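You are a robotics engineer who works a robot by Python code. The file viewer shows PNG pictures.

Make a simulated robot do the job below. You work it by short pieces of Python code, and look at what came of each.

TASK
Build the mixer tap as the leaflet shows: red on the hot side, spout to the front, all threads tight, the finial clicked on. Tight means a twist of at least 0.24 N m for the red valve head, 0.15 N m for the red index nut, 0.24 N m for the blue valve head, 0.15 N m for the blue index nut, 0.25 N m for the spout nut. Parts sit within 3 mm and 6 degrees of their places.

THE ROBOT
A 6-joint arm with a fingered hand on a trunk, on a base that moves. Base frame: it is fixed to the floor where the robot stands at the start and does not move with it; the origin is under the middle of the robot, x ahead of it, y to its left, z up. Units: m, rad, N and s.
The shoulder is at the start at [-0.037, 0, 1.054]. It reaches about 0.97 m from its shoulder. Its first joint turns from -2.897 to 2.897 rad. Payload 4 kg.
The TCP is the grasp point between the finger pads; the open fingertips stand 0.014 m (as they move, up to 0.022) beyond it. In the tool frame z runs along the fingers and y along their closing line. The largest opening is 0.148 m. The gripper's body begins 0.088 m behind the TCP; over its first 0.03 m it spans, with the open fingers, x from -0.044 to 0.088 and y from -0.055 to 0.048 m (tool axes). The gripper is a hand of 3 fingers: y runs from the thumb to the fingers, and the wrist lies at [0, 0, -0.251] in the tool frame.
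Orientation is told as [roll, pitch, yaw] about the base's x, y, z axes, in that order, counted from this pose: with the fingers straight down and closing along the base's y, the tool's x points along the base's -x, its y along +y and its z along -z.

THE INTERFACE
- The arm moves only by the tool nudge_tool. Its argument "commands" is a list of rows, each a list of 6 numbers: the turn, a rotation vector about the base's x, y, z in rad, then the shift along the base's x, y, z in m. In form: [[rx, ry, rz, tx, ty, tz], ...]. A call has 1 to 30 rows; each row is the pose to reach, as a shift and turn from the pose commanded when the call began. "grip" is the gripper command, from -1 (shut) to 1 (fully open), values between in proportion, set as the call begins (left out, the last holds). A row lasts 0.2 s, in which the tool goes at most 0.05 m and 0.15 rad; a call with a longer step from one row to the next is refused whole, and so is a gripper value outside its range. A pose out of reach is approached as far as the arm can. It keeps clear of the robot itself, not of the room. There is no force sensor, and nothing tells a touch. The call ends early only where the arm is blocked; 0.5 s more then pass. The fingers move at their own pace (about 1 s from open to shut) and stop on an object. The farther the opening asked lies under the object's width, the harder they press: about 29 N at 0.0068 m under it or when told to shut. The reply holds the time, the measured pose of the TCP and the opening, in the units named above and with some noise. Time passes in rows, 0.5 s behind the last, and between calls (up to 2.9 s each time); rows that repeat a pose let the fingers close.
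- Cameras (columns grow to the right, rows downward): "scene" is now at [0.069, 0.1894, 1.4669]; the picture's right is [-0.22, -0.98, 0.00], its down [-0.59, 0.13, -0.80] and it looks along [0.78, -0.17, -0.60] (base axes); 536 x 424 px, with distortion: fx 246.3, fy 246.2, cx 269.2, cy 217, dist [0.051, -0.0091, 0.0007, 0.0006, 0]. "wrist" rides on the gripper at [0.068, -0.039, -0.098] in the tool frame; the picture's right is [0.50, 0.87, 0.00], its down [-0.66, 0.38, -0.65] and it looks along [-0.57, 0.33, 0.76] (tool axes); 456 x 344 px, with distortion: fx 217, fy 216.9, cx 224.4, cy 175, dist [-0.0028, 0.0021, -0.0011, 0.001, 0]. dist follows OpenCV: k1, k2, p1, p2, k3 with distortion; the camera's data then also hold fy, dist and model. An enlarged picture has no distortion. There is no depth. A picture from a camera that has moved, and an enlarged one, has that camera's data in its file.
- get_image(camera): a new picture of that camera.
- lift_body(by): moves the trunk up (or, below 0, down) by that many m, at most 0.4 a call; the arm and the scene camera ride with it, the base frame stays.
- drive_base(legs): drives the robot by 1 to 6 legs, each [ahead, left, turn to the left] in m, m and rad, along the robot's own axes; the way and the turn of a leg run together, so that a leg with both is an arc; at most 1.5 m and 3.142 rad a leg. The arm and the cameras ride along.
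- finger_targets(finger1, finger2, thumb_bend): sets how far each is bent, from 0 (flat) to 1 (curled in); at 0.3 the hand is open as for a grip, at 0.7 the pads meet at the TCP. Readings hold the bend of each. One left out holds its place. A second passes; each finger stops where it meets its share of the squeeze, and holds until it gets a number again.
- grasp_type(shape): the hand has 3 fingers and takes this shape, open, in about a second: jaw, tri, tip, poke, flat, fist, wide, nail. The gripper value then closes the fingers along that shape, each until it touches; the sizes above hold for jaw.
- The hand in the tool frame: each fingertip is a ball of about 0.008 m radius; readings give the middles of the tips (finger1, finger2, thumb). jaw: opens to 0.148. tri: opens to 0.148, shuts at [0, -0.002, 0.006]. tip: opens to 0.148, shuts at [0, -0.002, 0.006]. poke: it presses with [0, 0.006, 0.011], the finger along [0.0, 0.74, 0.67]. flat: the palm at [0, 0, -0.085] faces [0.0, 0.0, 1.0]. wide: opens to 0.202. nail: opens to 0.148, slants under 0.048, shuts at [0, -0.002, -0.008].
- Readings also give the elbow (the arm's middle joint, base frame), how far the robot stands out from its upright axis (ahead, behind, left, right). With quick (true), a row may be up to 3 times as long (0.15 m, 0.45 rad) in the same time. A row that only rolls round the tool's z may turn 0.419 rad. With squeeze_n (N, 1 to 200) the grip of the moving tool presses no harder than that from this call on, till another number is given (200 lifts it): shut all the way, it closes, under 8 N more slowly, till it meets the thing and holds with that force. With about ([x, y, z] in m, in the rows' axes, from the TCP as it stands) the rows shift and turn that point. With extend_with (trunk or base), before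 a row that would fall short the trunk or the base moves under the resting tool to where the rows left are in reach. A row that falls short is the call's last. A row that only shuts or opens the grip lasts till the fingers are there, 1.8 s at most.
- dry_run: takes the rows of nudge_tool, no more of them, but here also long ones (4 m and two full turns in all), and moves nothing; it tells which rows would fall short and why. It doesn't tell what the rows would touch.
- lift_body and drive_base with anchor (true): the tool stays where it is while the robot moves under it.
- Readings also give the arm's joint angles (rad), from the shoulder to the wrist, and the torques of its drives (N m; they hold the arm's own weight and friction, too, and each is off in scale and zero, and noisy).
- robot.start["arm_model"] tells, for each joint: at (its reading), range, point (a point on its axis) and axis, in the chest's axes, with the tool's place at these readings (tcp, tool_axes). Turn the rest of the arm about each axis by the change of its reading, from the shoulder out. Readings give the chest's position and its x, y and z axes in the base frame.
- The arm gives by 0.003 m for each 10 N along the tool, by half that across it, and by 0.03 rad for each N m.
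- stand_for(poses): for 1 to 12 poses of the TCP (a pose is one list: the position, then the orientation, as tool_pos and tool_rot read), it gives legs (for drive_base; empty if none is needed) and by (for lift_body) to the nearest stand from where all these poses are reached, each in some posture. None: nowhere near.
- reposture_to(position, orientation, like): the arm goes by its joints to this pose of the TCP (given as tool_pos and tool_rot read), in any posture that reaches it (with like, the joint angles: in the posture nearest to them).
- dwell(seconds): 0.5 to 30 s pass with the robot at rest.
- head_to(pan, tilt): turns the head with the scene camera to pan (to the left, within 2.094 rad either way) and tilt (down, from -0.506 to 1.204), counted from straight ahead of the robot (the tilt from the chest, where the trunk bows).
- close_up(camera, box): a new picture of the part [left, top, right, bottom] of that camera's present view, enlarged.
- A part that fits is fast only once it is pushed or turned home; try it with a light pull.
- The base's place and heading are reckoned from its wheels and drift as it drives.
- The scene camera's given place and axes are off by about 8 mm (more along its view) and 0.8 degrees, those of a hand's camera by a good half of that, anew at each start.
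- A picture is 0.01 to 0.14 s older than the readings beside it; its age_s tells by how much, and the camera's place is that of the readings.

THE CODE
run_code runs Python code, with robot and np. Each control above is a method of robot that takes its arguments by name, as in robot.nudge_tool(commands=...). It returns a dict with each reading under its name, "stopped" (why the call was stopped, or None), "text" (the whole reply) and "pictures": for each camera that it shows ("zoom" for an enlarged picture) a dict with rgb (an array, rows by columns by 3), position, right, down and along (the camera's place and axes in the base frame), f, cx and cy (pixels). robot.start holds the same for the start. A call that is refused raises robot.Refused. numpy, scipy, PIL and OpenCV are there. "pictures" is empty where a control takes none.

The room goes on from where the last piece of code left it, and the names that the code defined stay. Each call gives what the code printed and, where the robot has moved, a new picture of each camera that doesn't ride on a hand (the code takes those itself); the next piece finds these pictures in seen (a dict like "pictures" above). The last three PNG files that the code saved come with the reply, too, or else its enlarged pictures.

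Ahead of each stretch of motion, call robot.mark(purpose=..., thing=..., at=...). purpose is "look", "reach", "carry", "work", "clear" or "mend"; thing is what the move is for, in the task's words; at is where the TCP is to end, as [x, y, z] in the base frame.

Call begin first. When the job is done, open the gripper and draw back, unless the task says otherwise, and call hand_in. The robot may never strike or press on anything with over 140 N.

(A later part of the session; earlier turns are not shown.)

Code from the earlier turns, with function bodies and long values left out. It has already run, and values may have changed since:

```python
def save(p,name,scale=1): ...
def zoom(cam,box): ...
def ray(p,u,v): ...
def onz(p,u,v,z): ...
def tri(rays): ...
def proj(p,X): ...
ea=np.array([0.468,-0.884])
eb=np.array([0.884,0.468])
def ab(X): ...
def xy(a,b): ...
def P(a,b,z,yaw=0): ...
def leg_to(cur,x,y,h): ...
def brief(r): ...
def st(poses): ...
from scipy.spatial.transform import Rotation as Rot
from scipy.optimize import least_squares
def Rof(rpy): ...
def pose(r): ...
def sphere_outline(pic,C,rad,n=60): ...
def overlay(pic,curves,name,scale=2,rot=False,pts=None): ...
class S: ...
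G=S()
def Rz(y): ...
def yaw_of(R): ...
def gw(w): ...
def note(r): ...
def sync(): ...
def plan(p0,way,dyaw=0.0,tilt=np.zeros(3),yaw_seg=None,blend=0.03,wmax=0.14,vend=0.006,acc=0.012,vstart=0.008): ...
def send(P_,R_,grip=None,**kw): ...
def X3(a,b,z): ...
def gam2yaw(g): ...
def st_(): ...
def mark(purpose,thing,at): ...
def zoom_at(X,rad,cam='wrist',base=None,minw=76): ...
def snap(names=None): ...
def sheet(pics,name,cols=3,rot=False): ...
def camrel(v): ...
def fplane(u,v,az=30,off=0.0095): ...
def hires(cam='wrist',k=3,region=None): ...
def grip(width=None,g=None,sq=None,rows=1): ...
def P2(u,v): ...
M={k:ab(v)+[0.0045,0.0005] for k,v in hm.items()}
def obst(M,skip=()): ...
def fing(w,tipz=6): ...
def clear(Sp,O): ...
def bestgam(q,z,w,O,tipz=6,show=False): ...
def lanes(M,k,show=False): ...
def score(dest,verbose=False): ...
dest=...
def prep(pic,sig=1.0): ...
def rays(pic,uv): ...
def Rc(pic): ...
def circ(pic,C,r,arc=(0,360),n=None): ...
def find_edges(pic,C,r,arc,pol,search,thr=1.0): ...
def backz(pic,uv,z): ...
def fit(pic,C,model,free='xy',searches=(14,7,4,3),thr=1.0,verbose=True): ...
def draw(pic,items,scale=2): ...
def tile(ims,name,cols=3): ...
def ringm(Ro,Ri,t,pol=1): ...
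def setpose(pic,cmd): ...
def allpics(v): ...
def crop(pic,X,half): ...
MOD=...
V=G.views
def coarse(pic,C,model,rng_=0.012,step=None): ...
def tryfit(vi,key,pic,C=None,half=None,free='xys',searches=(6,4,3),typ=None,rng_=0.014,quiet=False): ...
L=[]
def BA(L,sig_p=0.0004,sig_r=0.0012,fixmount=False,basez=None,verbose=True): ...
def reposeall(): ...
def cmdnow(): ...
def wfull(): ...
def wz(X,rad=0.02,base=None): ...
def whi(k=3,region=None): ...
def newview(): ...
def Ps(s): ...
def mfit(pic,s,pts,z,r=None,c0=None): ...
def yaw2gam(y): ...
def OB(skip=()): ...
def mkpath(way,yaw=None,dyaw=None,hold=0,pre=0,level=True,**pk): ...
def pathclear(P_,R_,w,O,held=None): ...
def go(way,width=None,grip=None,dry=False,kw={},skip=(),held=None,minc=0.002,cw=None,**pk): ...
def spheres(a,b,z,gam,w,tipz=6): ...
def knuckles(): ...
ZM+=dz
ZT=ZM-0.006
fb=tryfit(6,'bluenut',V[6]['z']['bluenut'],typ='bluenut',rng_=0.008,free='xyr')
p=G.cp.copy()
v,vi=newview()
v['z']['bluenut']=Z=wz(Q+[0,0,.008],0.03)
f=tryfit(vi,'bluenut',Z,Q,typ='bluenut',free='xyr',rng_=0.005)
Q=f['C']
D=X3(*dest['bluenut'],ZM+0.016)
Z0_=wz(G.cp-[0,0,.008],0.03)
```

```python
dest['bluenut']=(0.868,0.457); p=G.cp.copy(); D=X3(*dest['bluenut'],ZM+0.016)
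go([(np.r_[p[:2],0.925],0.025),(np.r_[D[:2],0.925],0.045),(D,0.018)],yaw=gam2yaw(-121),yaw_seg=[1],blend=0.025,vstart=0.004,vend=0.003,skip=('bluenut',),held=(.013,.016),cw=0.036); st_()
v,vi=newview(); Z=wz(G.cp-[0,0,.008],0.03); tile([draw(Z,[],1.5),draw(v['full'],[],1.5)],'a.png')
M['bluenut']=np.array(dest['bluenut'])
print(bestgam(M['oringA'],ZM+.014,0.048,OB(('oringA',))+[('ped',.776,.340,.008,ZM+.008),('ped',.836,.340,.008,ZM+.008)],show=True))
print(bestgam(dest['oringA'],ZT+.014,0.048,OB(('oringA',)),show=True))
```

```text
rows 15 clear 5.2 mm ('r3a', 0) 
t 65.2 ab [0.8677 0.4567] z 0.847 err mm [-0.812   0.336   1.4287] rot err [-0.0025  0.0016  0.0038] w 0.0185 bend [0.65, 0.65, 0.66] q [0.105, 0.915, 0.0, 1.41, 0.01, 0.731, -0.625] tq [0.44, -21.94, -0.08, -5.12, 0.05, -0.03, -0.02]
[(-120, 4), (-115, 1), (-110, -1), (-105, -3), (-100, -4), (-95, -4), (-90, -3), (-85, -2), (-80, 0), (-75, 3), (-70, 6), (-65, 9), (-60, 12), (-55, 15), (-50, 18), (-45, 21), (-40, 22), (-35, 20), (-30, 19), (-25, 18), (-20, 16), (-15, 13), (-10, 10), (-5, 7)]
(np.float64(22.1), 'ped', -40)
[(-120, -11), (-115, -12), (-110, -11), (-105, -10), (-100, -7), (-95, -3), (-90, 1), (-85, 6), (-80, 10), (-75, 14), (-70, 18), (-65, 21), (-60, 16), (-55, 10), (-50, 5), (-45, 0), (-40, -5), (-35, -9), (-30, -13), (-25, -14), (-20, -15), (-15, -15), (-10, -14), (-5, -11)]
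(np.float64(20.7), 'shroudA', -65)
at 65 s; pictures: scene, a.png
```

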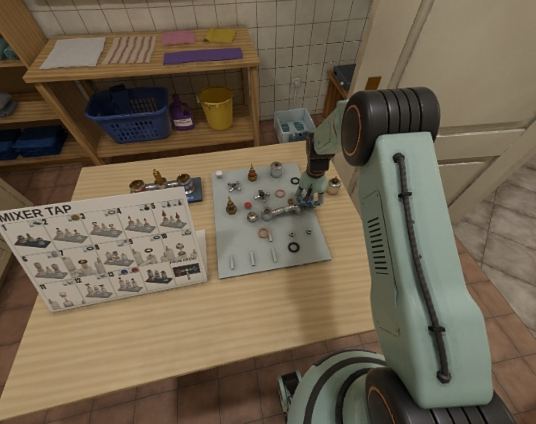

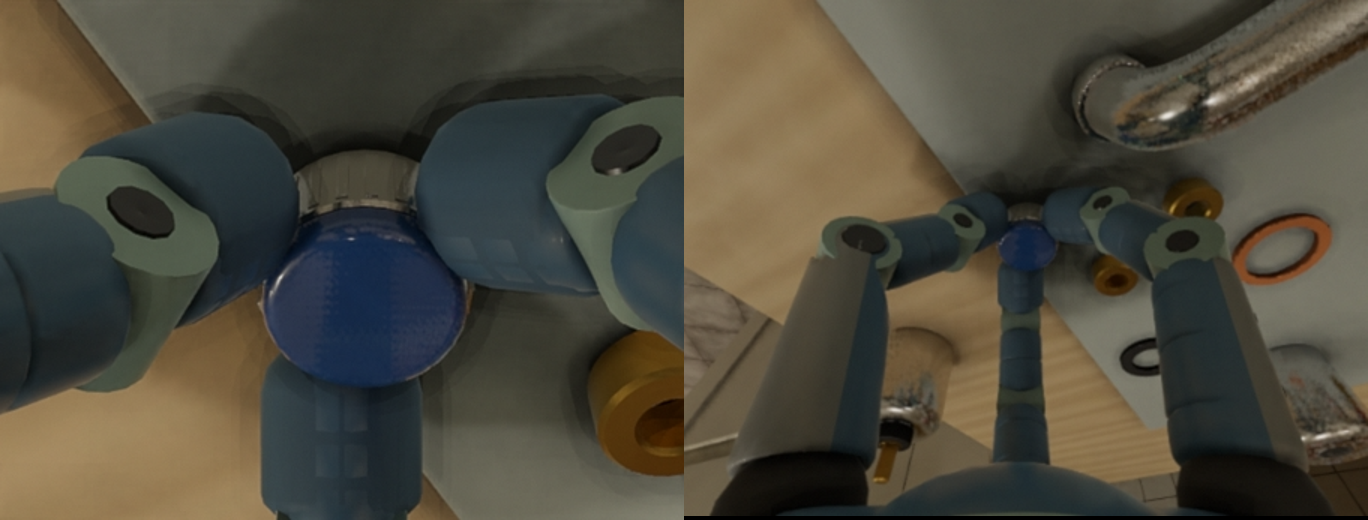

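```python
G.extra+=[('ped',.776,.340,.008,ZM+.008),('ped',.836,.340,.008,ZM+.008)]
Q=X3(*M['oringA'],ZM); p=G.cp.copy()
mark('reach','black ring',Q+[0,0,.012])
go([(np.r_[p[:2],0.92],0.02),(np.r_[Q[:2],0.92],0.045)],yaw=gam2yaw(-55),yaw_seg=[1],width=0.036,pre=2,blend=0.025,vstart=0.004,skip=('bluenut',))
r=note(robot.grasp_type(shape='nail')); st_(); print(r['fingertips'])
go([(Q+[0,0,.028],0.015)],width=0.047,skip=('oringA',)); st_(); print(G.last['fingertips'])
v,vi=newview(); v['z']['oringA']=Z=wz(Q+[0,0,.008],0.045); f=tryfit(vi,'oringA',Z,Q,free='xy',rng_=0.005); L.append(f); print('offset mm',(f['C']-G.cp)*1e3)
tips=[sphere_outline(Z,G.cp+G.cR@np.array(t),0.008) for t in G.last['fingertips']]
overlay(Z,tips+[proj(Z,circ(Z,f['C']+[0,0,m[1]],m[0],m[2])[0]) for m in MOD['oring']],'a.png',2)
save(zoom_at(G.cp+[0,0,.02],0.07,cam='scene',minw=89),'b.png',1.5)
```

```text
rows 16 clear 13.5 mm ('spouthub', 0) 
t 70.4 ab [0.7695 0.2912] z 0.9187 err mm [-1.6451  0.5489 -1.3   ] rot err [ 0.0005 -0.0008 -0.0022] w 0.1399 bend [0.31, 0.31, 0.32] q [-0.079, 0.468, 0.0, 2.094, -0.016, 0.49, -1.567] tq [0.13, -15.18, 0.2, -4.23, 0.03, 0.04, 0.04]
[[0.0706, 0.0393, 0.0062], [-0.0701, 0.0412, 0.0062], [0.0002, -0.0804, 0.0061]]
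rows 5 clear 17.8 mm ('ped', 4) 
t 72.0 ab [0.77   0.2932] z 0.8585 err mm [0.3549 1.0489 0.9287] rot err [ 0.     -0.     -0.0022] w 0.0608 bend [0.59, 0.59, 0.48] q [-0.079, 0.616, 0.0, 2.08, -0.021, 0.356, -1.56] tq [-0.09, -16.27, 0.05, -3.37, 0.02, -0.03, 0.05]
[[0.0287, 0.0165, -0.0055], [-0.0292, 0.016, -0.0064], [-0.0002, -0.0443, 0.0038]]
15 oringA [0.7708 0.291 ] z 0.8296 r0 18.73 [53, 53, 34, 43] rms 0.60
offset mm [ -1.2033  -0.688  -28.    ]
at 72 s; pictures: scene, a.png, b.png
```

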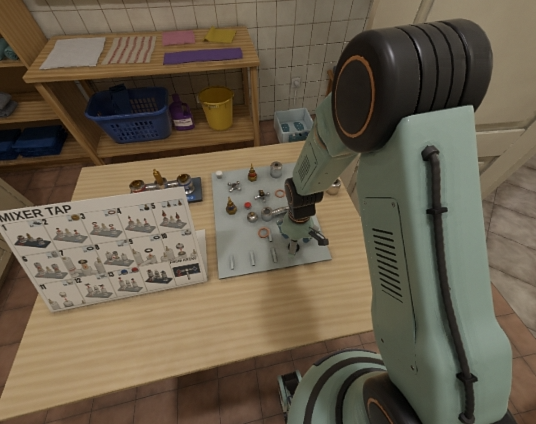

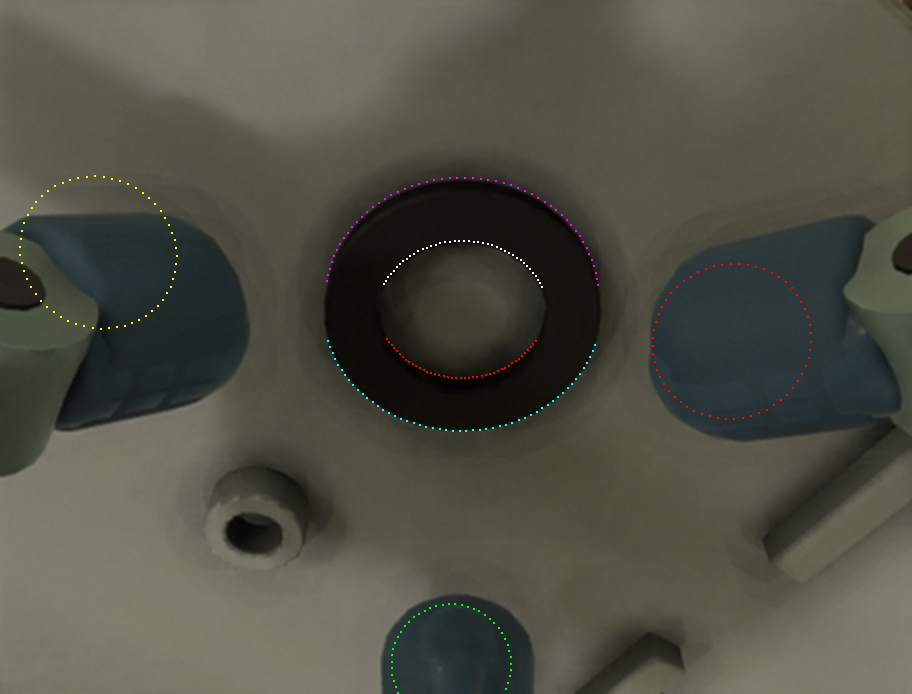

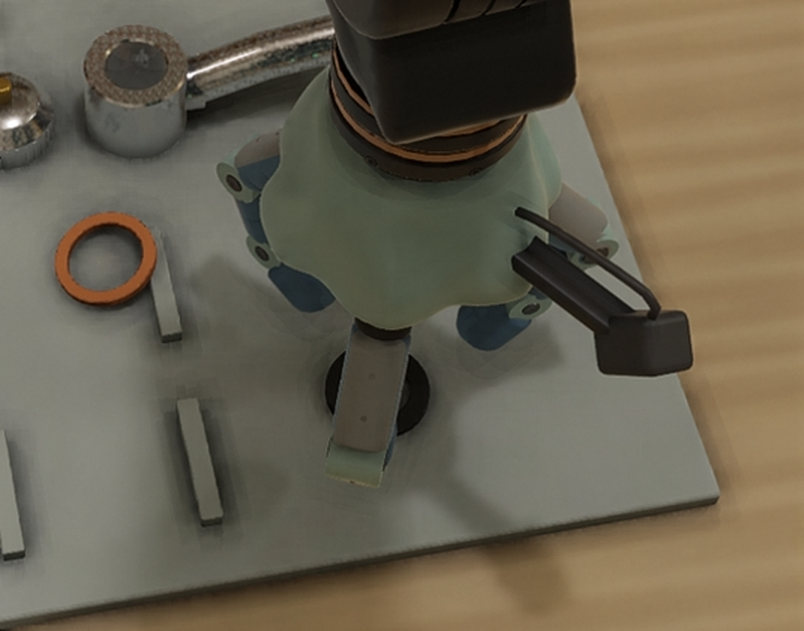

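```python
f=fit(Z,f['C'],MOD['oring'],'xyr',searches=(4,3)); fo=f
tq0=G.last['joint torques']
go([(np.r_[f['C'][:2]*0.7+0.3*Q[:2],ZM+0.001],0.008)],vend=0.003,skip=('oringA',),minc=-1); st_(); print(G.last['fingertips'])
Z=wz(Q+[0,0,.004],0.045)
f2=fit(Z,coarse(Z,f['C'],f['model'],0.005),f['model'],'xyz',searches=(6,4,3)); print('apparent shift',(f2['C']-f['C'])*1e3)
tips=[sphere_outline(Z,G.cp+G.cR@np.array(t),0.008) for t in G.last['fingertips']]
overlay(Z,tips+[proj(Z,circ(Z,f2['C']+[0,0,m[1]],m[0],m[2])[0]) for m in f['model']],'a.png',2)
```

```text
C [ 0.8767 -0.5218  0.8296] r [np.float64(18.54), np.float64(18.65), np.float64(11.45), np.float64(11.51)] n [53, 53, 43, 43] rms 0.22
rows 4 clear 14.9 mm ('ped', 1) 
t 73.5 ab [0.771  0.2917] z 0.8304 err mm [ 0.3546 -0.1366 -0.1713] rot err [ 0.     -0.     -0.0022] w 0.0486 bend [0.61, 0.61, 0.5] q [-0.077, 0.684, 0.0, 2.072, -0.024, 0.298, -1.559] tq [0.3, -17.07, 0.18, -2.76, 0.07, -0.04, -0.05]
[[0.0267, 0.0156, -0.0077], [-0.0273, 0.0161, -0.0086], [-0.0007, -0.0318, -0.0086]]
C [ 0.877  -0.5211  0.8296] r [np.float64(18.54), np.float64(18.65), np.float64(11.45), np.float64(11.51)] n [53, 50, 43, 43] rms 0.28
apparent shift [ 0.3232  0.778  -0.0089]
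at 74 s; pictures: scene, a.png
```

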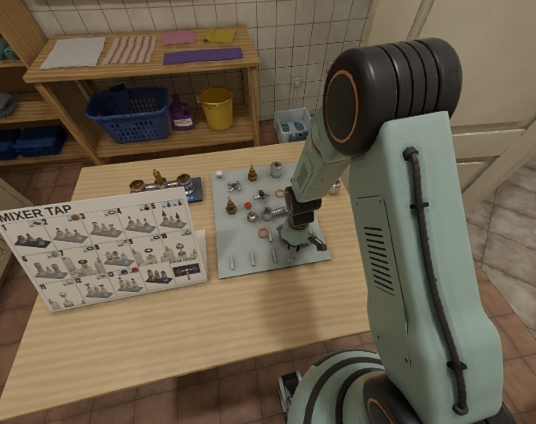

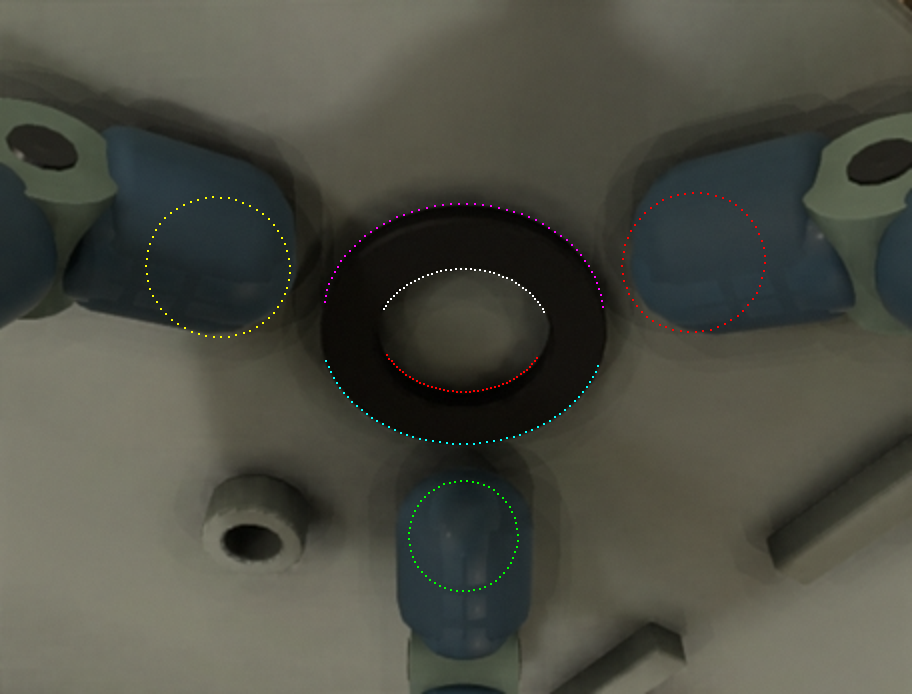

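```python
go([(np.r_[f2['C'][:2],ZM-0.003],0.004)],vend=0.003,vstart=0.004,skip=('oringA',),minc=-1); st_(); print(G.last['fingertips'])
Z=wz(Q+[0,0,.004],0.045)
f3=fit(Z,coarse(Z,f['C'],f['model'],0.005),f['model'],'xyz',searches=(6,4,3)); print('apparent shift',(f3['C']-f2['C'])*1e3)
D=X3(*dest['oringA'],ZT); mark('carry','black ring',D)
grip(g=-1,sq=5); st_(); print(G.last['fingertips'])
Z1=wz(Q+[0,0,.004],0.045)
tile([draw(Z,[(f3['C'],f3['model'])],1.5),draw(Z1,[(f3['C'],f3['model'])],1.5)],'a.png')
```

```text
rows 2 clear 14.9 mm ('ped', 0) 
t 74.2 ab [0.7699 0.2911] z 0.8278 err mm [-0.7258 -0.0369  1.2287] rot err [ 0.     -0.     -0.0022] w 0.0484 bend [0.61, 0.61, 0.5] q [-0.079, 0.689, 0.0, 2.07, -0.021, 0.293, -1.56] tq [-0.57, -14.3, -0.01, -2.9, 0.08, -0.17, 0.0]
[[0.0267, 0.0156, -0.0077], [-0.0273, 0.0161, -0.0086], [-0.0007, -0.0318, -0.0086]]
C [ 0.8777 -0.521   0.8277] r [np.float64(18.54), np.float64(18.65), np.float64(11.45), np.float64(11.51)] n [51, 48, 40, 43] rms 0.29
apparent shift [ 0.6667  0.0879 -1.8763]
t 74.9 ab [0.7702 0.2917] z 0.8275 err mm [-0.0258 -0.0369  0.9287] rot err [ 0.0005 -0.0008 -0.0022] w 0.0368 bend [0.66, 0.66, 0.55] q [-0.08, 0.691, 0.0, 2.07, -0.028, 0.291, -1.555] tq [0.08, -15.03, 0.09, -2.4, 0.05, -0.01, 0.05]
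[[0.0219, 0.0129, -0.0092], [-0.0201, 0.012, -0.008], [-0.0006, -0.0245, -0.0089]]
at 75 s; pictures: scene, a.png
```

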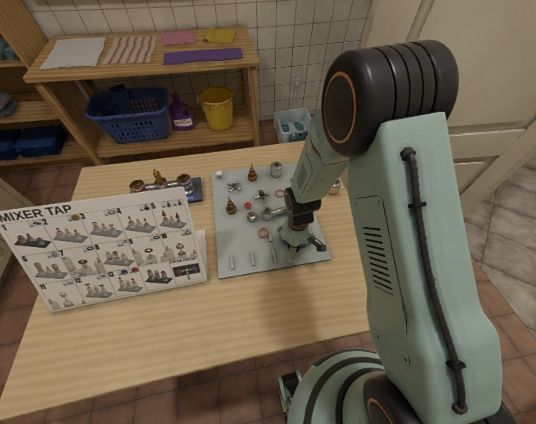

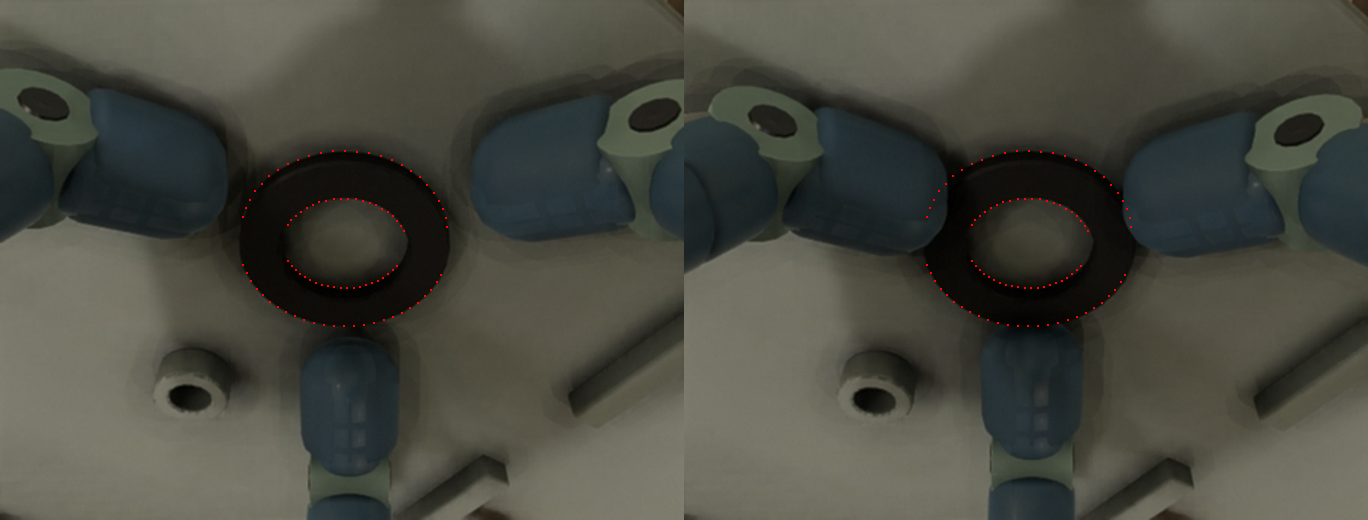

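```python
p=G.cp.copy()
go([(p+[0,0,0.03],0.008)],vstart=0.004,skip=('oringA',),minc=-1); st_(); print(G.last['fingertips'])
Z1=wz(G.cp+[0,0,.0],0.045)
C=coarse(Z1,G.cp+[0,0,.001],f['model'],0.005); f4=fit(Z1,C,f['model'],'xyz',searches=(6,4,3)); print('in hand',G.cR.T@(f4['C']-G.cp)*1e3)
draw(Z1,[(f4['C'],f4['model'])],2).save('a.png')
```

```text
rows 4 clear 14.9 mm ('ped', 0) 
t 76.1 ab [0.7699 0.2913] z 0.8565 err mm [-0.5258  0.0631 -0.0713] rot err [ 0.0005 -0.0008 -0.0022] w 0.0312 bend [0.67, 0.67, 0.55] q [-0.08, 0.618, 0.0, 2.086, -0.023, 0.347, -1.559] tq [0.36, -15.71, -0.07, -3.77, 0.08, 0.16, -0.03]
[[0.0199, 0.0115, -0.0077], [-0.0194, 0.0121, -0.0084], [0.0, -0.0247, -0.008]]
C [ 0.8764 -0.5236  0.8577] r [np.float64(18.54), np.float64(18.65), np.float64(11.45), np.float64(11.51)] n [45, 34, 29, 38] rms 0.73
in hand [ 1.8842 -1.7905 -1.1387]
at 76 s; pictures: scene, a.png
```

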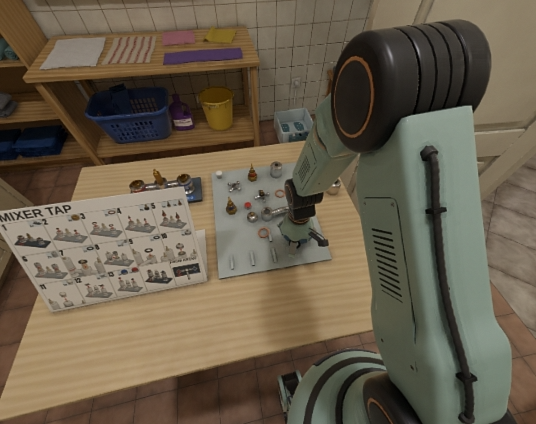

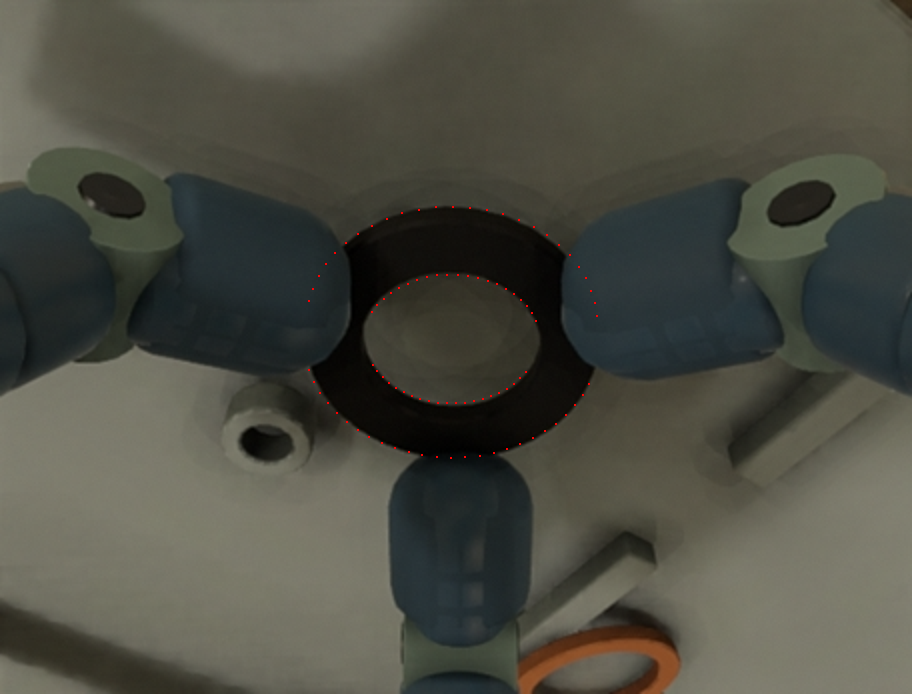

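```python
def fpl(pic,u,v,az,off=0.0095):
    o,d=ray(pic,u,v); cp,cR=pic['cmd']; o=cR.T@(o-cp); d=cR.T@d
    e=np.array([np.cos(np.radians(az)),np.sin(np.radians(az)),0]); n=np.array([-e[1],e[0],0]); s=np.sign(o@n)
    X=o+(s*off-o@n)/(d@n)*d; return np.array([X@e,X[2]])*1000
print('nail closed dist',fpl(Z1,*P2(801,203),30,.0085),fpl(Z1,*P2(110,195),-90,.0085))
print('nail 47 dist',fpl(Z,*Ps(1.5)(653,114),30,.0085),fpl(Z,*Ps(1.5)(43,103),-90,.0085))
w=wfull(); save(w,'a.png',2)
```

```text
nail closed dist [ 44.3729 -15.5788] [ 44.9134 -14.3271]
nail 47 dist [ 51.7862 -17.2771] [ 52.457  -14.6131]
at 76 s; pictures: a.png
```

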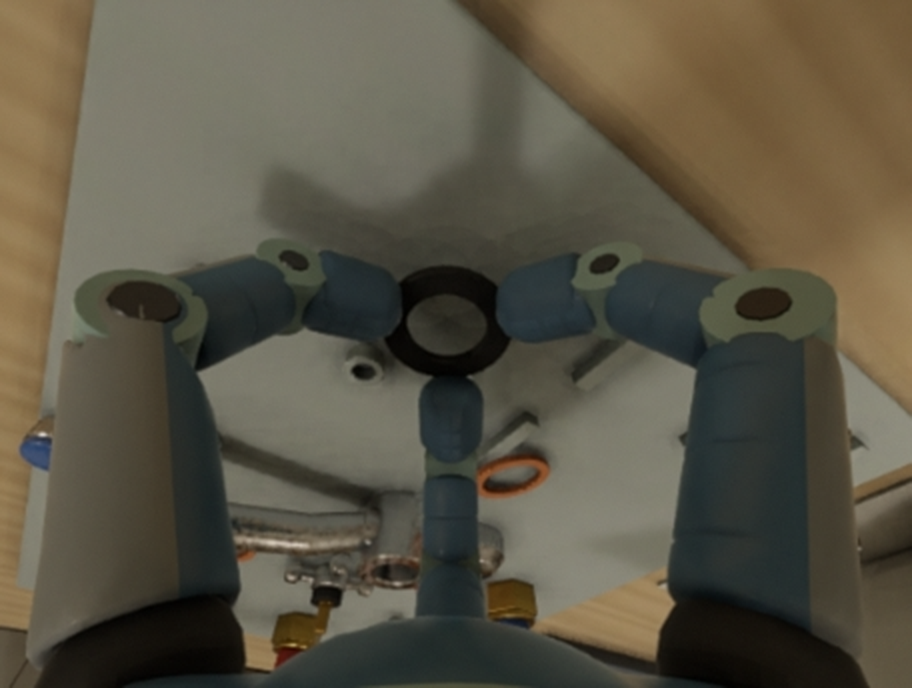

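```python
_fing=fing; G.shape='nail'
def fing(w,tipz=6):
    if G.shape!='nail' or w>0.05: return _fing(w,tipz)
    rt=w*500+8; pts=[(rt,-8.3,9.0),(rt+21,-16,9.5),(np.interp(rt,[8,23,32],[53,62,66]),-45,11.5),(42,-95,13.)]; out=[]
    for A,B in zip(pts[:-1],pts[1:]):
        for t in np.linspace(0,1,7): out.append(np.array(A)*(1-t)+np.array(B)*t)
    return np.array(out)/1000
edge=[('matedge',0.882,b,.004,ZM) for b in np.arange(0.38,0.62,0.003)]
for k,q in (('oringA',(0.925,0.462)),('oringA',(0.93,0.463)),('washA',(0.92,0.535)),('washA',(0.925,0.537))):
    M2=dict(M); 
    if k=='washA': M2['oringA']=np.array((0.93,0.463))
    print(k,q,bestgam(q,ZT-.001,0.047,obst(M2,(k,))+G.extra+edge,show=True))
```

```text
[(-120, -16), (-115, -17), (-110, -16), (-105, -12), (-100, -8), (-95, -4), (-90, -3), (-85, -3), (-80, -2), (-75, -1), (-70, 1), (-65, 3), (-60, 6), (-55, 3), (-50, 1), (-45, -1), (-40, -7), (-35, -12), (-30, -17), (-25, -22), (-20, -24), (-15, -23), (-10, -20), (-5, -15)]
oringA (0.925, 0.462) (np.float64(6.1), 'matedge', -60)
[(-120, -14), (-115, -13), (-110, -12), (-105, -11), (-100, -6), (-95, -2), (-90, -2), (-85, -1), (-80, 0), (-75, 2), (-70, 4), (-65, 7), (-60, 10), (-55, 7), (-50, 4), (-45, -1), (-40, -6), (-35, -12), (-30, -18), (-25, -23), (-20, -25), (-15, -26), (-10, -24), (-5, -20)]
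oringA (0.93, 0.463) (np.float64(10.4), 'matedge', -60)
[(-120, -6), (-115, -6), (-110, -6), (-105, -7), (-100, -12), (-95, -18), (-90, -23), (-85, -28), (-80, -29), (-75, -28), (-70, -24), (-65, -18), (-60, -13), (-55, -7), (-50, -2), (-45, -3), (-40, -4), (-35, -5), (-30, -5), (-25, -6), (-20, -6), (-15, -6), (-10, -6), (-5, -6)]
washA (0.92, 0.535) (np.float64(-2.0), 'shroudA', -50)
[(-120, -5), (-115, -5), (-110, -6), (-105, -12), (-100, -16), (-95, -22), (-90, -27), (-85, -32), (-80, -31), (-75, -26), (-70, -20), (-65, -15), (-60, -10), (-55, -5), (-50, 0), (-45, -1), (-40, -2), (-35, -3), (-30, -3), (-25, -4), (-20, -4), (-15, -5), (-10, -5), (-5, -5)]
washA (0.925, 0.537) (np.float64(-0.0), 'shroudA', -50)
at 76 s; pictures: none, as the robot has not moved
```

```python
dest['oringA']=(0.93,0.465); p=G.cp.copy(); D=X3(*dest['oringA'],ZT-0.0003)
G.extra+=edge
go([(np.r_[p[:2],0.905],0.02),(np.r_[D[:2],0.905],0.035),(D,0.015)],yaw=gam2yaw(-60),yaw_seg=[1],blend=0.025,vstart=0.004,vend=0.003,skip=('oringA',),held=(.019,.0),cw=0.047); st_(); print(G.last['fingertips'])
Z1=wz(G.cp,0.045); save(Z1,'a.png',1.5)
M['oringA']=np.array(dest['oringA'])
O=OB(('washA',)); A=np.array([o[1:] for o in O if o[0]!='matedge'])
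for b in np.arange(0.55,0.415,-0.01):
    row=''
    for a in list(np.arange(0.55,0.62,0.01))+list(np.arange(0.91,1.0,0.01)):
        ok=np.hypot(a-.803,b+.133)<0.697 and np.hypot(a-.69,b-1.10)<0.69
        free=(np.hypot(A[:,0]-a,A[:,1]-b)-A[:,2]).min()
        row+=' %3d'%min(bestgam((a,b),(ZM if a<.886 else ZT)-.001,0.047,O)[0],free*1000-20) if ok and free>0.02 else '   .'
    print('%.2f'%b,row)
```

```text
rows 15 clear 11.1 mm ('matedge', 14) 
t 79.6 ab [0.9287 0.4669] z 0.8234 err mm [0.7    2.3    0.1287] rot err [-0.004  -0.001  -0.0049] w 0.0305 bend [0.67, 0.67, 0.55] q [0.202, 1.0, 0.0, 1.302, 0.021, 0.754, -1.787] tq [0.84, -21.94, 0.08, -5.25, 0.03, 0.01, -0.01]
[[0.0199, 0.0127, -0.0074], [-0.0202, 0.0111, -0.0088], [0.0, -0.0247, -0.008]]
0.55    .   .   .   .   .   .   .  -3   2   7  10   .   .   .   .   .
0.54    .   .   .   .   .   .   .  -4  -1   3   2   .   .   .   .   .
0.53    .   .   .   .   0  -5   3  -6  -2   0   0   .   .   .   .   .
0.52    .   7   3   1  -2  -2   4  -7  -4  -3   .   .   .   .   .   .
0.51    6   0   .   .   .   .   .  -7  -5  -2   .   .   .   .   .   .
0.50    2   .   .   .   .   .   .  -7   .   .   .   .   .   .   .   .
0.49    .   .   .   .   .   .   .   .   .   .   .   .   .   .   .   .
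0.48    .   .   .   .   .   .   .   .   .   .   .   .   .   .   .   .
0.47    .   .   .   .   .   .   .   .   .   .   .   .   .   0   .   .
0.46    3   .   .   .   .   .   .   .   .   .   .   .   .   .   .   .
0.45    7   1   .   .   .   .   .   .   .   .   .   .   .   .   .   .
0.44   12   7   4   2   1   1  -2   .   .   .   .   .   .   .   .   .
0.43   17  13  10   9   6   4   1   .   .   .   .   .   .   .   .   .
0.42    .   .   .  13  11   7   5   .   .   .   .   .   .   .   .   .
at 80 s; pictures: scene, a.png
```

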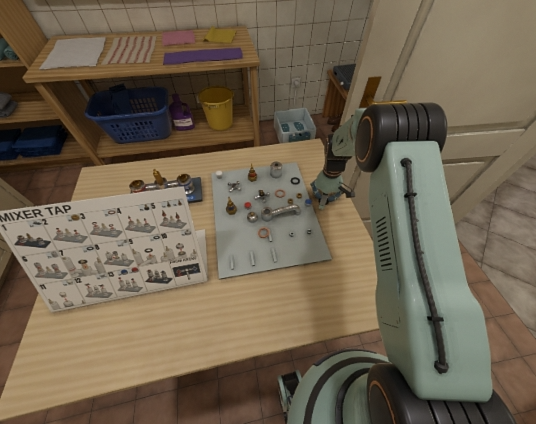

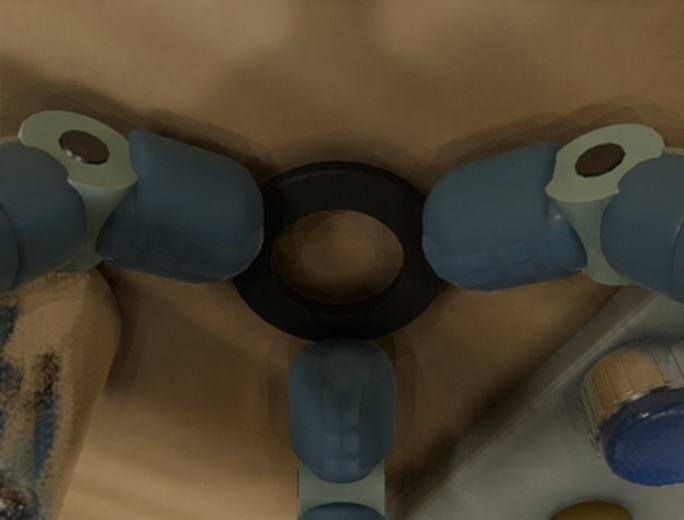

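```python
dest['washA']=(0.565,0.431)
Q=X3(*M['washA'],ZM); p=G.cp.copy()
mark('reach','copper washer',Q)
go([(np.r_[p[:2],0.905],0.02),(np.r_[Q[:2],0.905],0.045),(Q+[0,0,.03],0.02)],yaw=gam2yaw(-25),yaw_seg=[1],width=0.047,pre=3,blend=0.022,vstart=0.004,skip=('oringA','washA')); st_(); print(G.last['fingertips'])
v,vi=newview(); v['z']['washA']=Z=wz(Q+[0,0,.003],0.05); save(Z,'a.png',2)
save(zoom('scene',[305,190,355,230]),'b.png')
```

```text
rows 16 clear 11.1 mm ('matedge', 0) 
t 83.8 ab [0.6828 0.3623] z 0.8617 err mm [-1.8129  0.5591  2.1287] rot err [-0.004   0.0032 -0.0028] w 0.0479 bend [0.61, 0.61, 0.49] q [-0.241, 0.735, 0.0, 1.773, -0.044, 0.553, -1.902] tq [-0.18, -19.39, 0.19, -4.4, 0.14, 0.0, -0.01]
[[0.0273, 0.0166, -0.0082], [-0.0275, 0.0159, -0.0082], [-0.0001, -0.0321, -0.0073]]
at 84 s; pictures: scene, a.png, b.png
```

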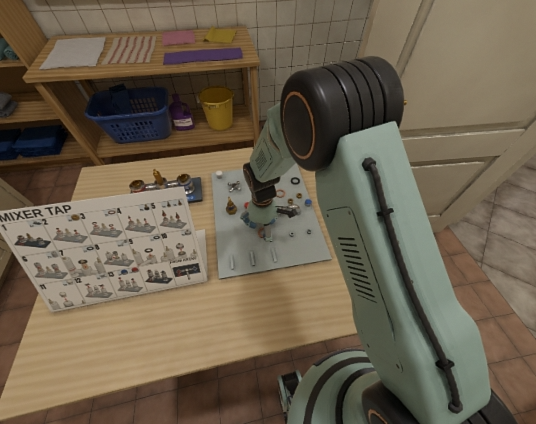

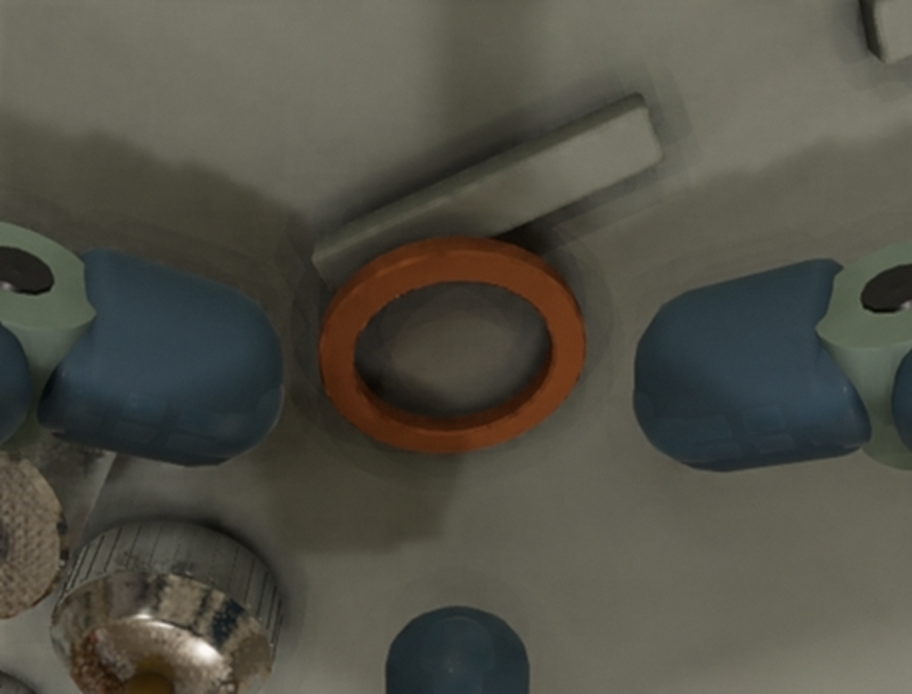

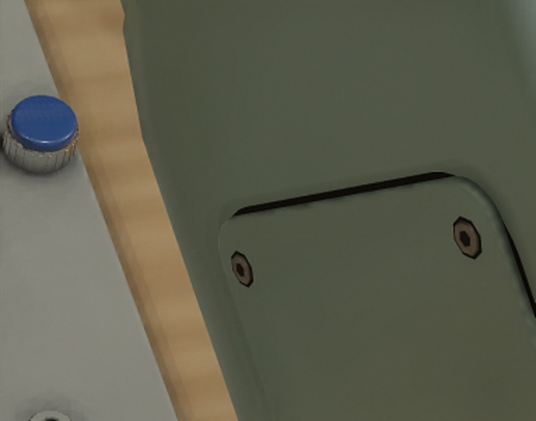

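```python
def fit_tilt(pic,C,model,n0=(0,0),searches=(8,5,3),fixz=False):
    """ring with free tilt: rotate the picture's frame so that the ring is level"""
    C=np.array(C,float); rv=np.r_[n0,0.]
    def rotpic(rv,C):
        Rm=Rot.from_rotvec(rv).as_matrix(); o={k:q for k,q in pic.items()}
        o['position']=C+Rm.T@(pic['position']-C)
        for k in('right','down','along'): o[k]=Rm.T@pic[k]
        return o
    prep(pic)
    for sr in searches:
        o=rotpic(rv,C); E=[find_edges(o,C+[0,0,m[1]],m[0],m[2],m[3],sr) for m in model]; pxm=np.linalg.norm(C-pic['position'])/pic['f']
        def res(x):
            C2=C+x[:3]; o=rotpic(rv+np.r_[x[3:5],0],C2)
            return np.r_[np.concatenate([np.linalg.norm(backz(o,e,C2[2]+m[1])[:,:2]-C2[:2],axis=1)-m[0] for m,e in zip(model,E) if len(e)])/pxm,x[:2]/.02,x[2]/(1e-6 if fixz else .02),x[3:]/.5]
        s=least_squares(res,np.zeros(5),loss='cauchy',f_scale=max(.5,sr/6),x_scale=[1e-3]*3+[.02]*2); C=C+s.x[:3]; rv=rv+np.r_[s.x[3:5],0]
    rr=res(s.x*0)[:-5] if False else s.fun[:-5]; inl=np.abs(rr)<1.3
    nrm=Rot.from_rotvec(rv).apply([0,0,1]); print('C',C,'normal',nrm,'tilt deg %.1f'%np.degrees(np.linalg.norm(rv)),'inl',inl.sum(),len(rr),'rms %.2f'%np.sqrt(np.mean(rr[inl]**2)))
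    return dict(C=C,rv=rv,n=nrm,pic=rotpic(rv,C),model=model)
rv0=-0.14*np.r_[np.cross([0,0,1],np.r_[ea,0])[:2]]
fw=fit_tilt(Z,Q+[0,0,.0027],MOD['wash'],n0=rv0,searches=(16,8,5,3)); print(ab(fw['C']),fw['C'][2]-ZM,fw['n'][:2]@ea,fw['n'][:2]@eb)
draw(fw['pic'],[(fw['C'],fw['model'])],1.5).save('a.png')
for n,(u,v_) in dict(c1=(645,107),c2=(663,157),c3=(313,262),c4=(333,290)).items(): print(n,(ab(onz(Z,*P2(u,v_),ZM+.005))-ab(fw['C']))*1e3)
print('bottom',(ab(onz(Z,*P2(641,94),ZM))-ab(fw['C']))*1e3,(ab(onz(Z,*P2(318,239),ZM))-ab(fw['C']))*1e3)
```

```text
C [ 0.9011 -0.4114  0.8334] normal [-0.104   0.1903  0.9762] tilt deg 12.5 inl 136 192 rms 0.46
[0.6846 0.3643] 0.0038564610773755836 -0.21690905697139795 -0.002814909831801841
c1 [ 21.6505 -36.4737]
c2 [ 14.7707 -36.5951]
c3 [21.0749 10.8377]
c4 [16.2645 10.4561]
bottom [ 21.5248 -36.6501] [21.8791 10.2005]
at 84 s; pictures: a.png
```

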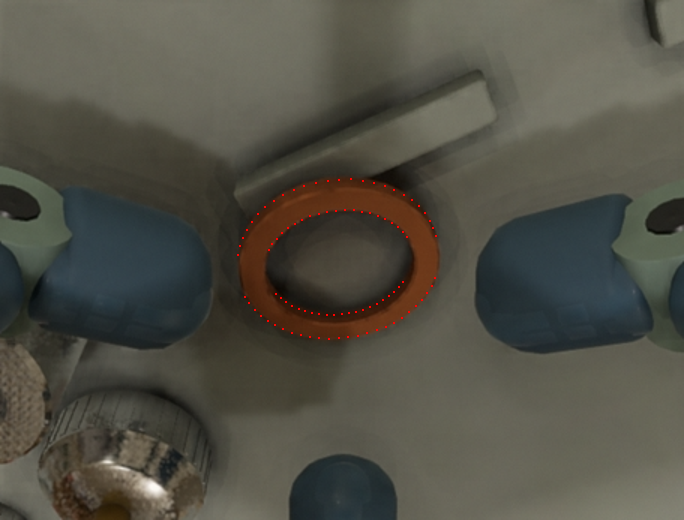

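```python
Wc=ab(fw['C']); M['washA']=Wc
M['r4a']=Wc+[.0181,.0072]; M['r4b']=Wc+[.0181,-.0332]
w=v['full']; hi=whi(3,(0,150,228,300)); save(hi,'a.png',1.5)
O=[o for o in OB(('washA',)) if o[0]!='r4a']
for da,db in ((-5,3),(-5,0),(-6,-1),(-5,1.5)):
    q=Wc+np.array([da,db])/1e3
    print(da,db,[(g,round(clear(spheres(q[0],q[1],ZM-.001,g,0.047),O)[0]*1e3,1),clear(spheres(q[0],q[1],ZM-.001,g,0.047),O)[1]) for g in (-30,-25,-20,-15,-10)])
print(M['spouthub'],M['spouttip'],M['spoutnut'])
h12=V[12]['full']
```

```text
-5 3 [(-30, np.float64(5.6), 'spouthub'), (-25, np.float64(1.5), 'spouthub'), (-20, np.float64(-2.2), 'spouthub'), (-15, np.float64(-7.6), 'spouthub'), (-10, np.float64(-12.5), 'spouthub')]
-5 0 [(-30, np.float64(8.4), 'spouthub'), (-25, np.float64(4.2), 'spouthub'), (-20, np.float64(0.1), 'spouthub'), (-15, np.float64(-5.2), 'spouthub'), (-10, np.float64(-10.4), 'spouthub')]
-6 -1 [(-30, np.float64(9.5), 'spouthub'), (-25, np.float64(5.4), 'spouthub'), (-20, np.float64(0.3), 'spouthub'), (-15, np.float64(-4.9), 'spouthub'), (-10, np.float64(-10.0), 'spouthub')]
-5 1.5 [(-30, np.float64(7.0), 'spouthub'), (-25, np.float64(2.8), 'spouthub'), (-20, np.float64(-1.1), 'spouthub'), (-15, np.float64(-6.4), 'spouthub'), (-10, np.float64(-11.6), 'spouthub')]
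[0.7083 0.4288] [0.8192 0.4222] [0.6552 0.4279]
at 84 s; pictures: a.png
```

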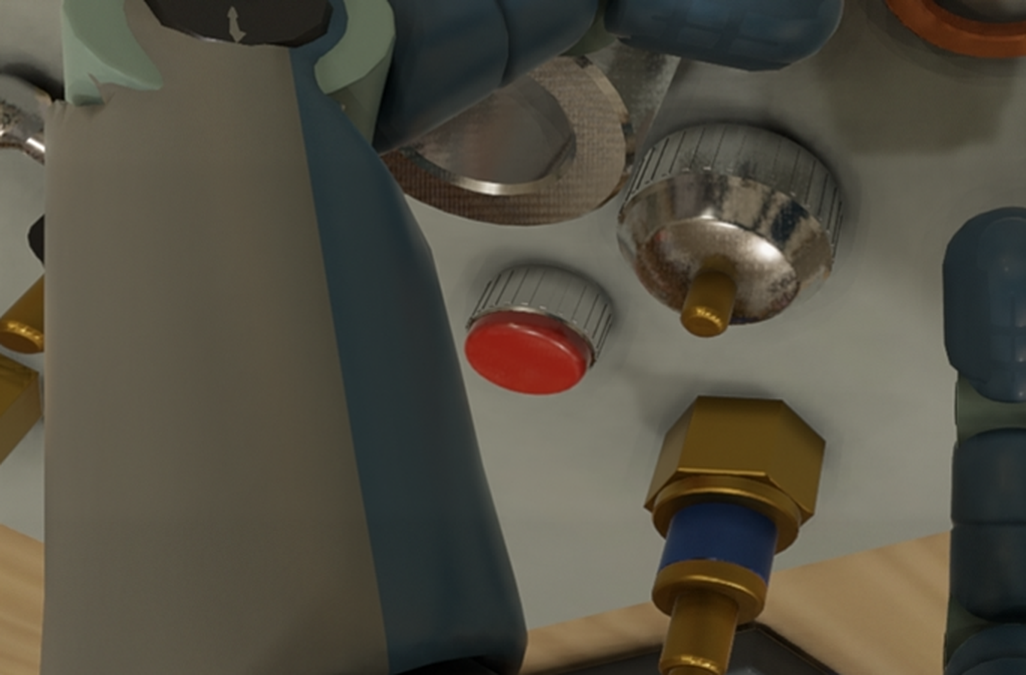

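```python
for k in ('spouthub','spouttip','spoutnut'): M[k]=M[k]+[-0.001,0.003]
q=Wc+[-.007,.0035]
go([(X3(*q,ZM+.016),0.01),(X3(*q,ZM-.003),0.006)],vend=0.003,blend=0.005,skip=('washA','r4a'),minc=0.001); st_()
Z=wz(X3(*q,ZM+.003),0.045)
mark('carry','copper washer',X3(*dest['washA'],ZM))
grip(g=-1,sq=5); st_(); print(G.last['fingertips'])
Z1=wz(X3(*q,ZM+.003),0.045)
tile([draw(Z,[],1.5),draw(Z1,[],1.5)],'a.png')
```

```text
rows 5 clear 3.1 mm ('spouthub', 4) 
t 85.2 ab [0.6761 0.3674] z 0.8284 err mm [-1.3388  1.3216  1.8287] rot err [-0.0022  0.0023 -0.0028] w 0.0482 bend [0.61, 0.61, 0.49] q [-0.246, 0.813, 0.0, 1.733, -0.045, 0.513, -1.895] tq [1.1, -17.15, 0.09, -3.33, -0.04, 0.1, 0.0]
t 85.9 ab [0.678  0.3678] z 0.829 err mm [-0.1388 -0.1784  2.4287] rot err [-0.0031  0.0005 -0.0028] w 0.036 bend [0.65, 0.65, 0.54] q [-0.246, 0.812, 0.0, 1.733, -0.049, 0.513, -1.892] tq [-0.68, -16.88, 0.11, -3.21, 0.06, 0.13, 0.07]
[[0.0223, 0.0133, -0.0074], [-0.0214, 0.013, -0.0083], [0.0002, -0.0262, -0.0082]]
at 86 s; pictures: scene, a.png
```

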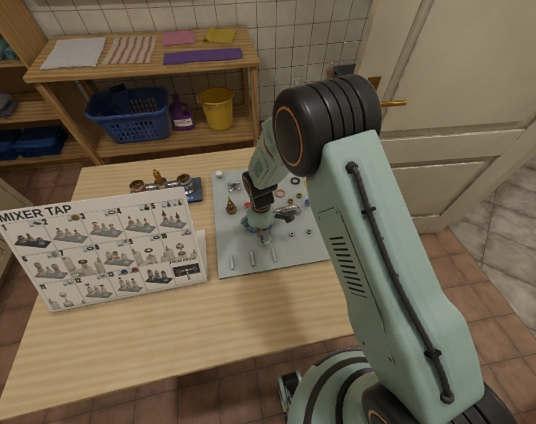

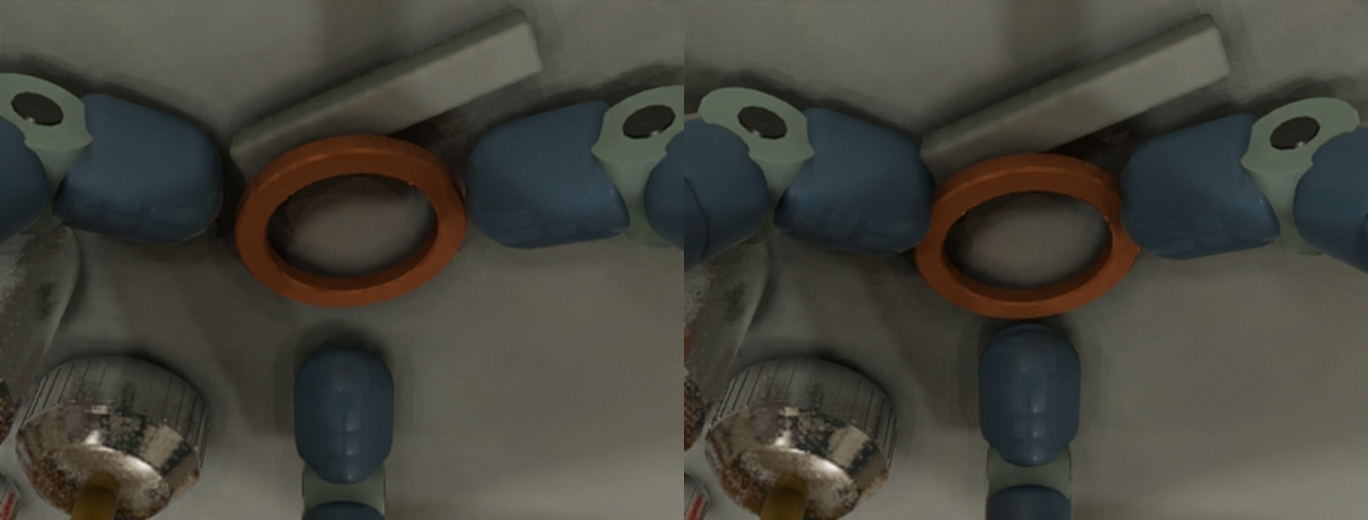

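```python
send([G.cp+[0,0,.001]]*3,[G.cR]*3,-1,squeeze_n=8); st_(); print(G.last['fingertips'])
Z1=wz(X3(*q,ZM+.003),0.045)
fw=fit_tilt(Z1,X3(*q,ZM+.002),MOD['wash'],n0=rv0*0.5,searches=(16,8,5,3)); print(G.cR.T@(fw['C']-G.cp)*1e3)
draw(fw['pic'],[(fw['C'],fw['model'])],2).save('a.png')
```

```text
t 86.7 ab [0.6766 0.3668] z 0.8295 err mm [-1.6388  0.5216  1.9287] rot err [-0.0022  0.0023 -0.0058] w 0.0333 bend [0.65, 0.7, 0.53] q [-0.246, 0.812, 0.0, 1.737, -0.047, 0.511, -1.892] tq [-0.07, -18.68, 0.21, -3.51, 0.08, 0.09, -0.01]
[[0.0218, 0.0125, -0.0092], [-0.0173, 0.0096, -0.0093], [0.0002, -0.0262, -0.0082]]
C [ 0.9016 -0.4102  0.8342] normal [-0.0787  0.2596  0.9625] tilt deg 15.7 inl 107 178 rms 0.62
[ 5.5517 -3.2572 -6.6317]
at 87 s; pictures: scene, a.png
```

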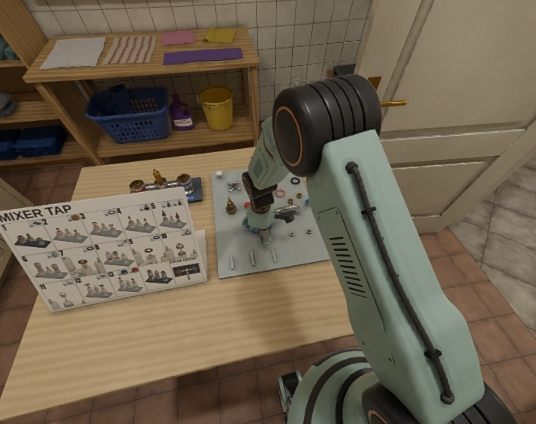

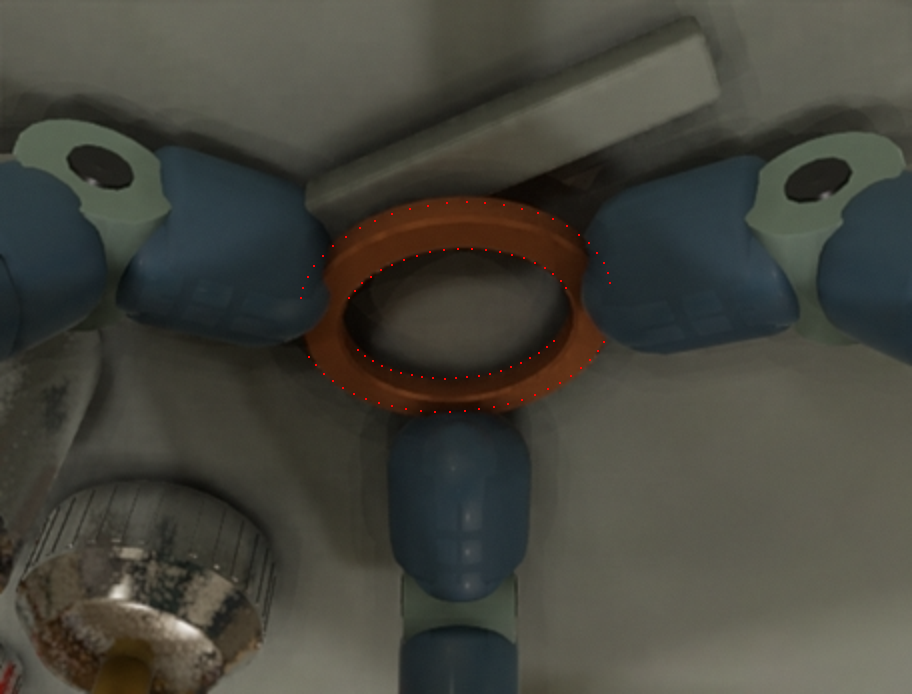

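```python
print(bestgam(dest['washA'],ZM-.001,0.047,OB(('washA',)),show=True))
p=G.cp.copy()
go([(p+[0,0,.006],0.004),(X3(q[0]-.02,q[1]-.002,ZM+.014),0.008)],vstart=0.003,blend=0.004,skip=('washA','r4a'),minc=0.001); st_(); print(G.last['fingertips'])
Z1=wz(G.cp,0.045); save(Z1,'a.png',2)
```

```text
[(-120, -18), (-115, -22), (-110, -19), (-105, -18), (-100, -16), (-95, -11), (-90, -7), (-85, -2), (-80, 2), (-75, 6), (-70, 5), (-65, 3), (-60, 2), (-55, 3), (-50, 5), (-45, 7), (-40, 11), (-35, 7), (-30, 4), (-25, 0), (-20, -5), (-15, -9), (-10, -13), (-5, -17)]
(np.float64(10.7), 'spoutnut', -40)
rows 5 clear 3.9 mm ('spouthub', 2) 
t 88.2 ab [0.6584 0.3657] z 0.8446 err mm [-0.0108 -0.6224  1.0287] rot err [-0.004   0.0032 -0.0058] w 0.0329 bend [0.65, 0.7, 0.53] q [-0.284, 0.784, 0.0, 1.73, -0.052, 0.548, -1.852] tq [0.02, -19.45, -0.1, -4.33, 0.11, 0.15, -0.03]
[[0.0218, 0.0125, -0.0092], [-0.0159, 0.0103, -0.0093], [-0.0003, -0.0245, -0.0091]]
at 88 s; pictures: scene, a.png
```

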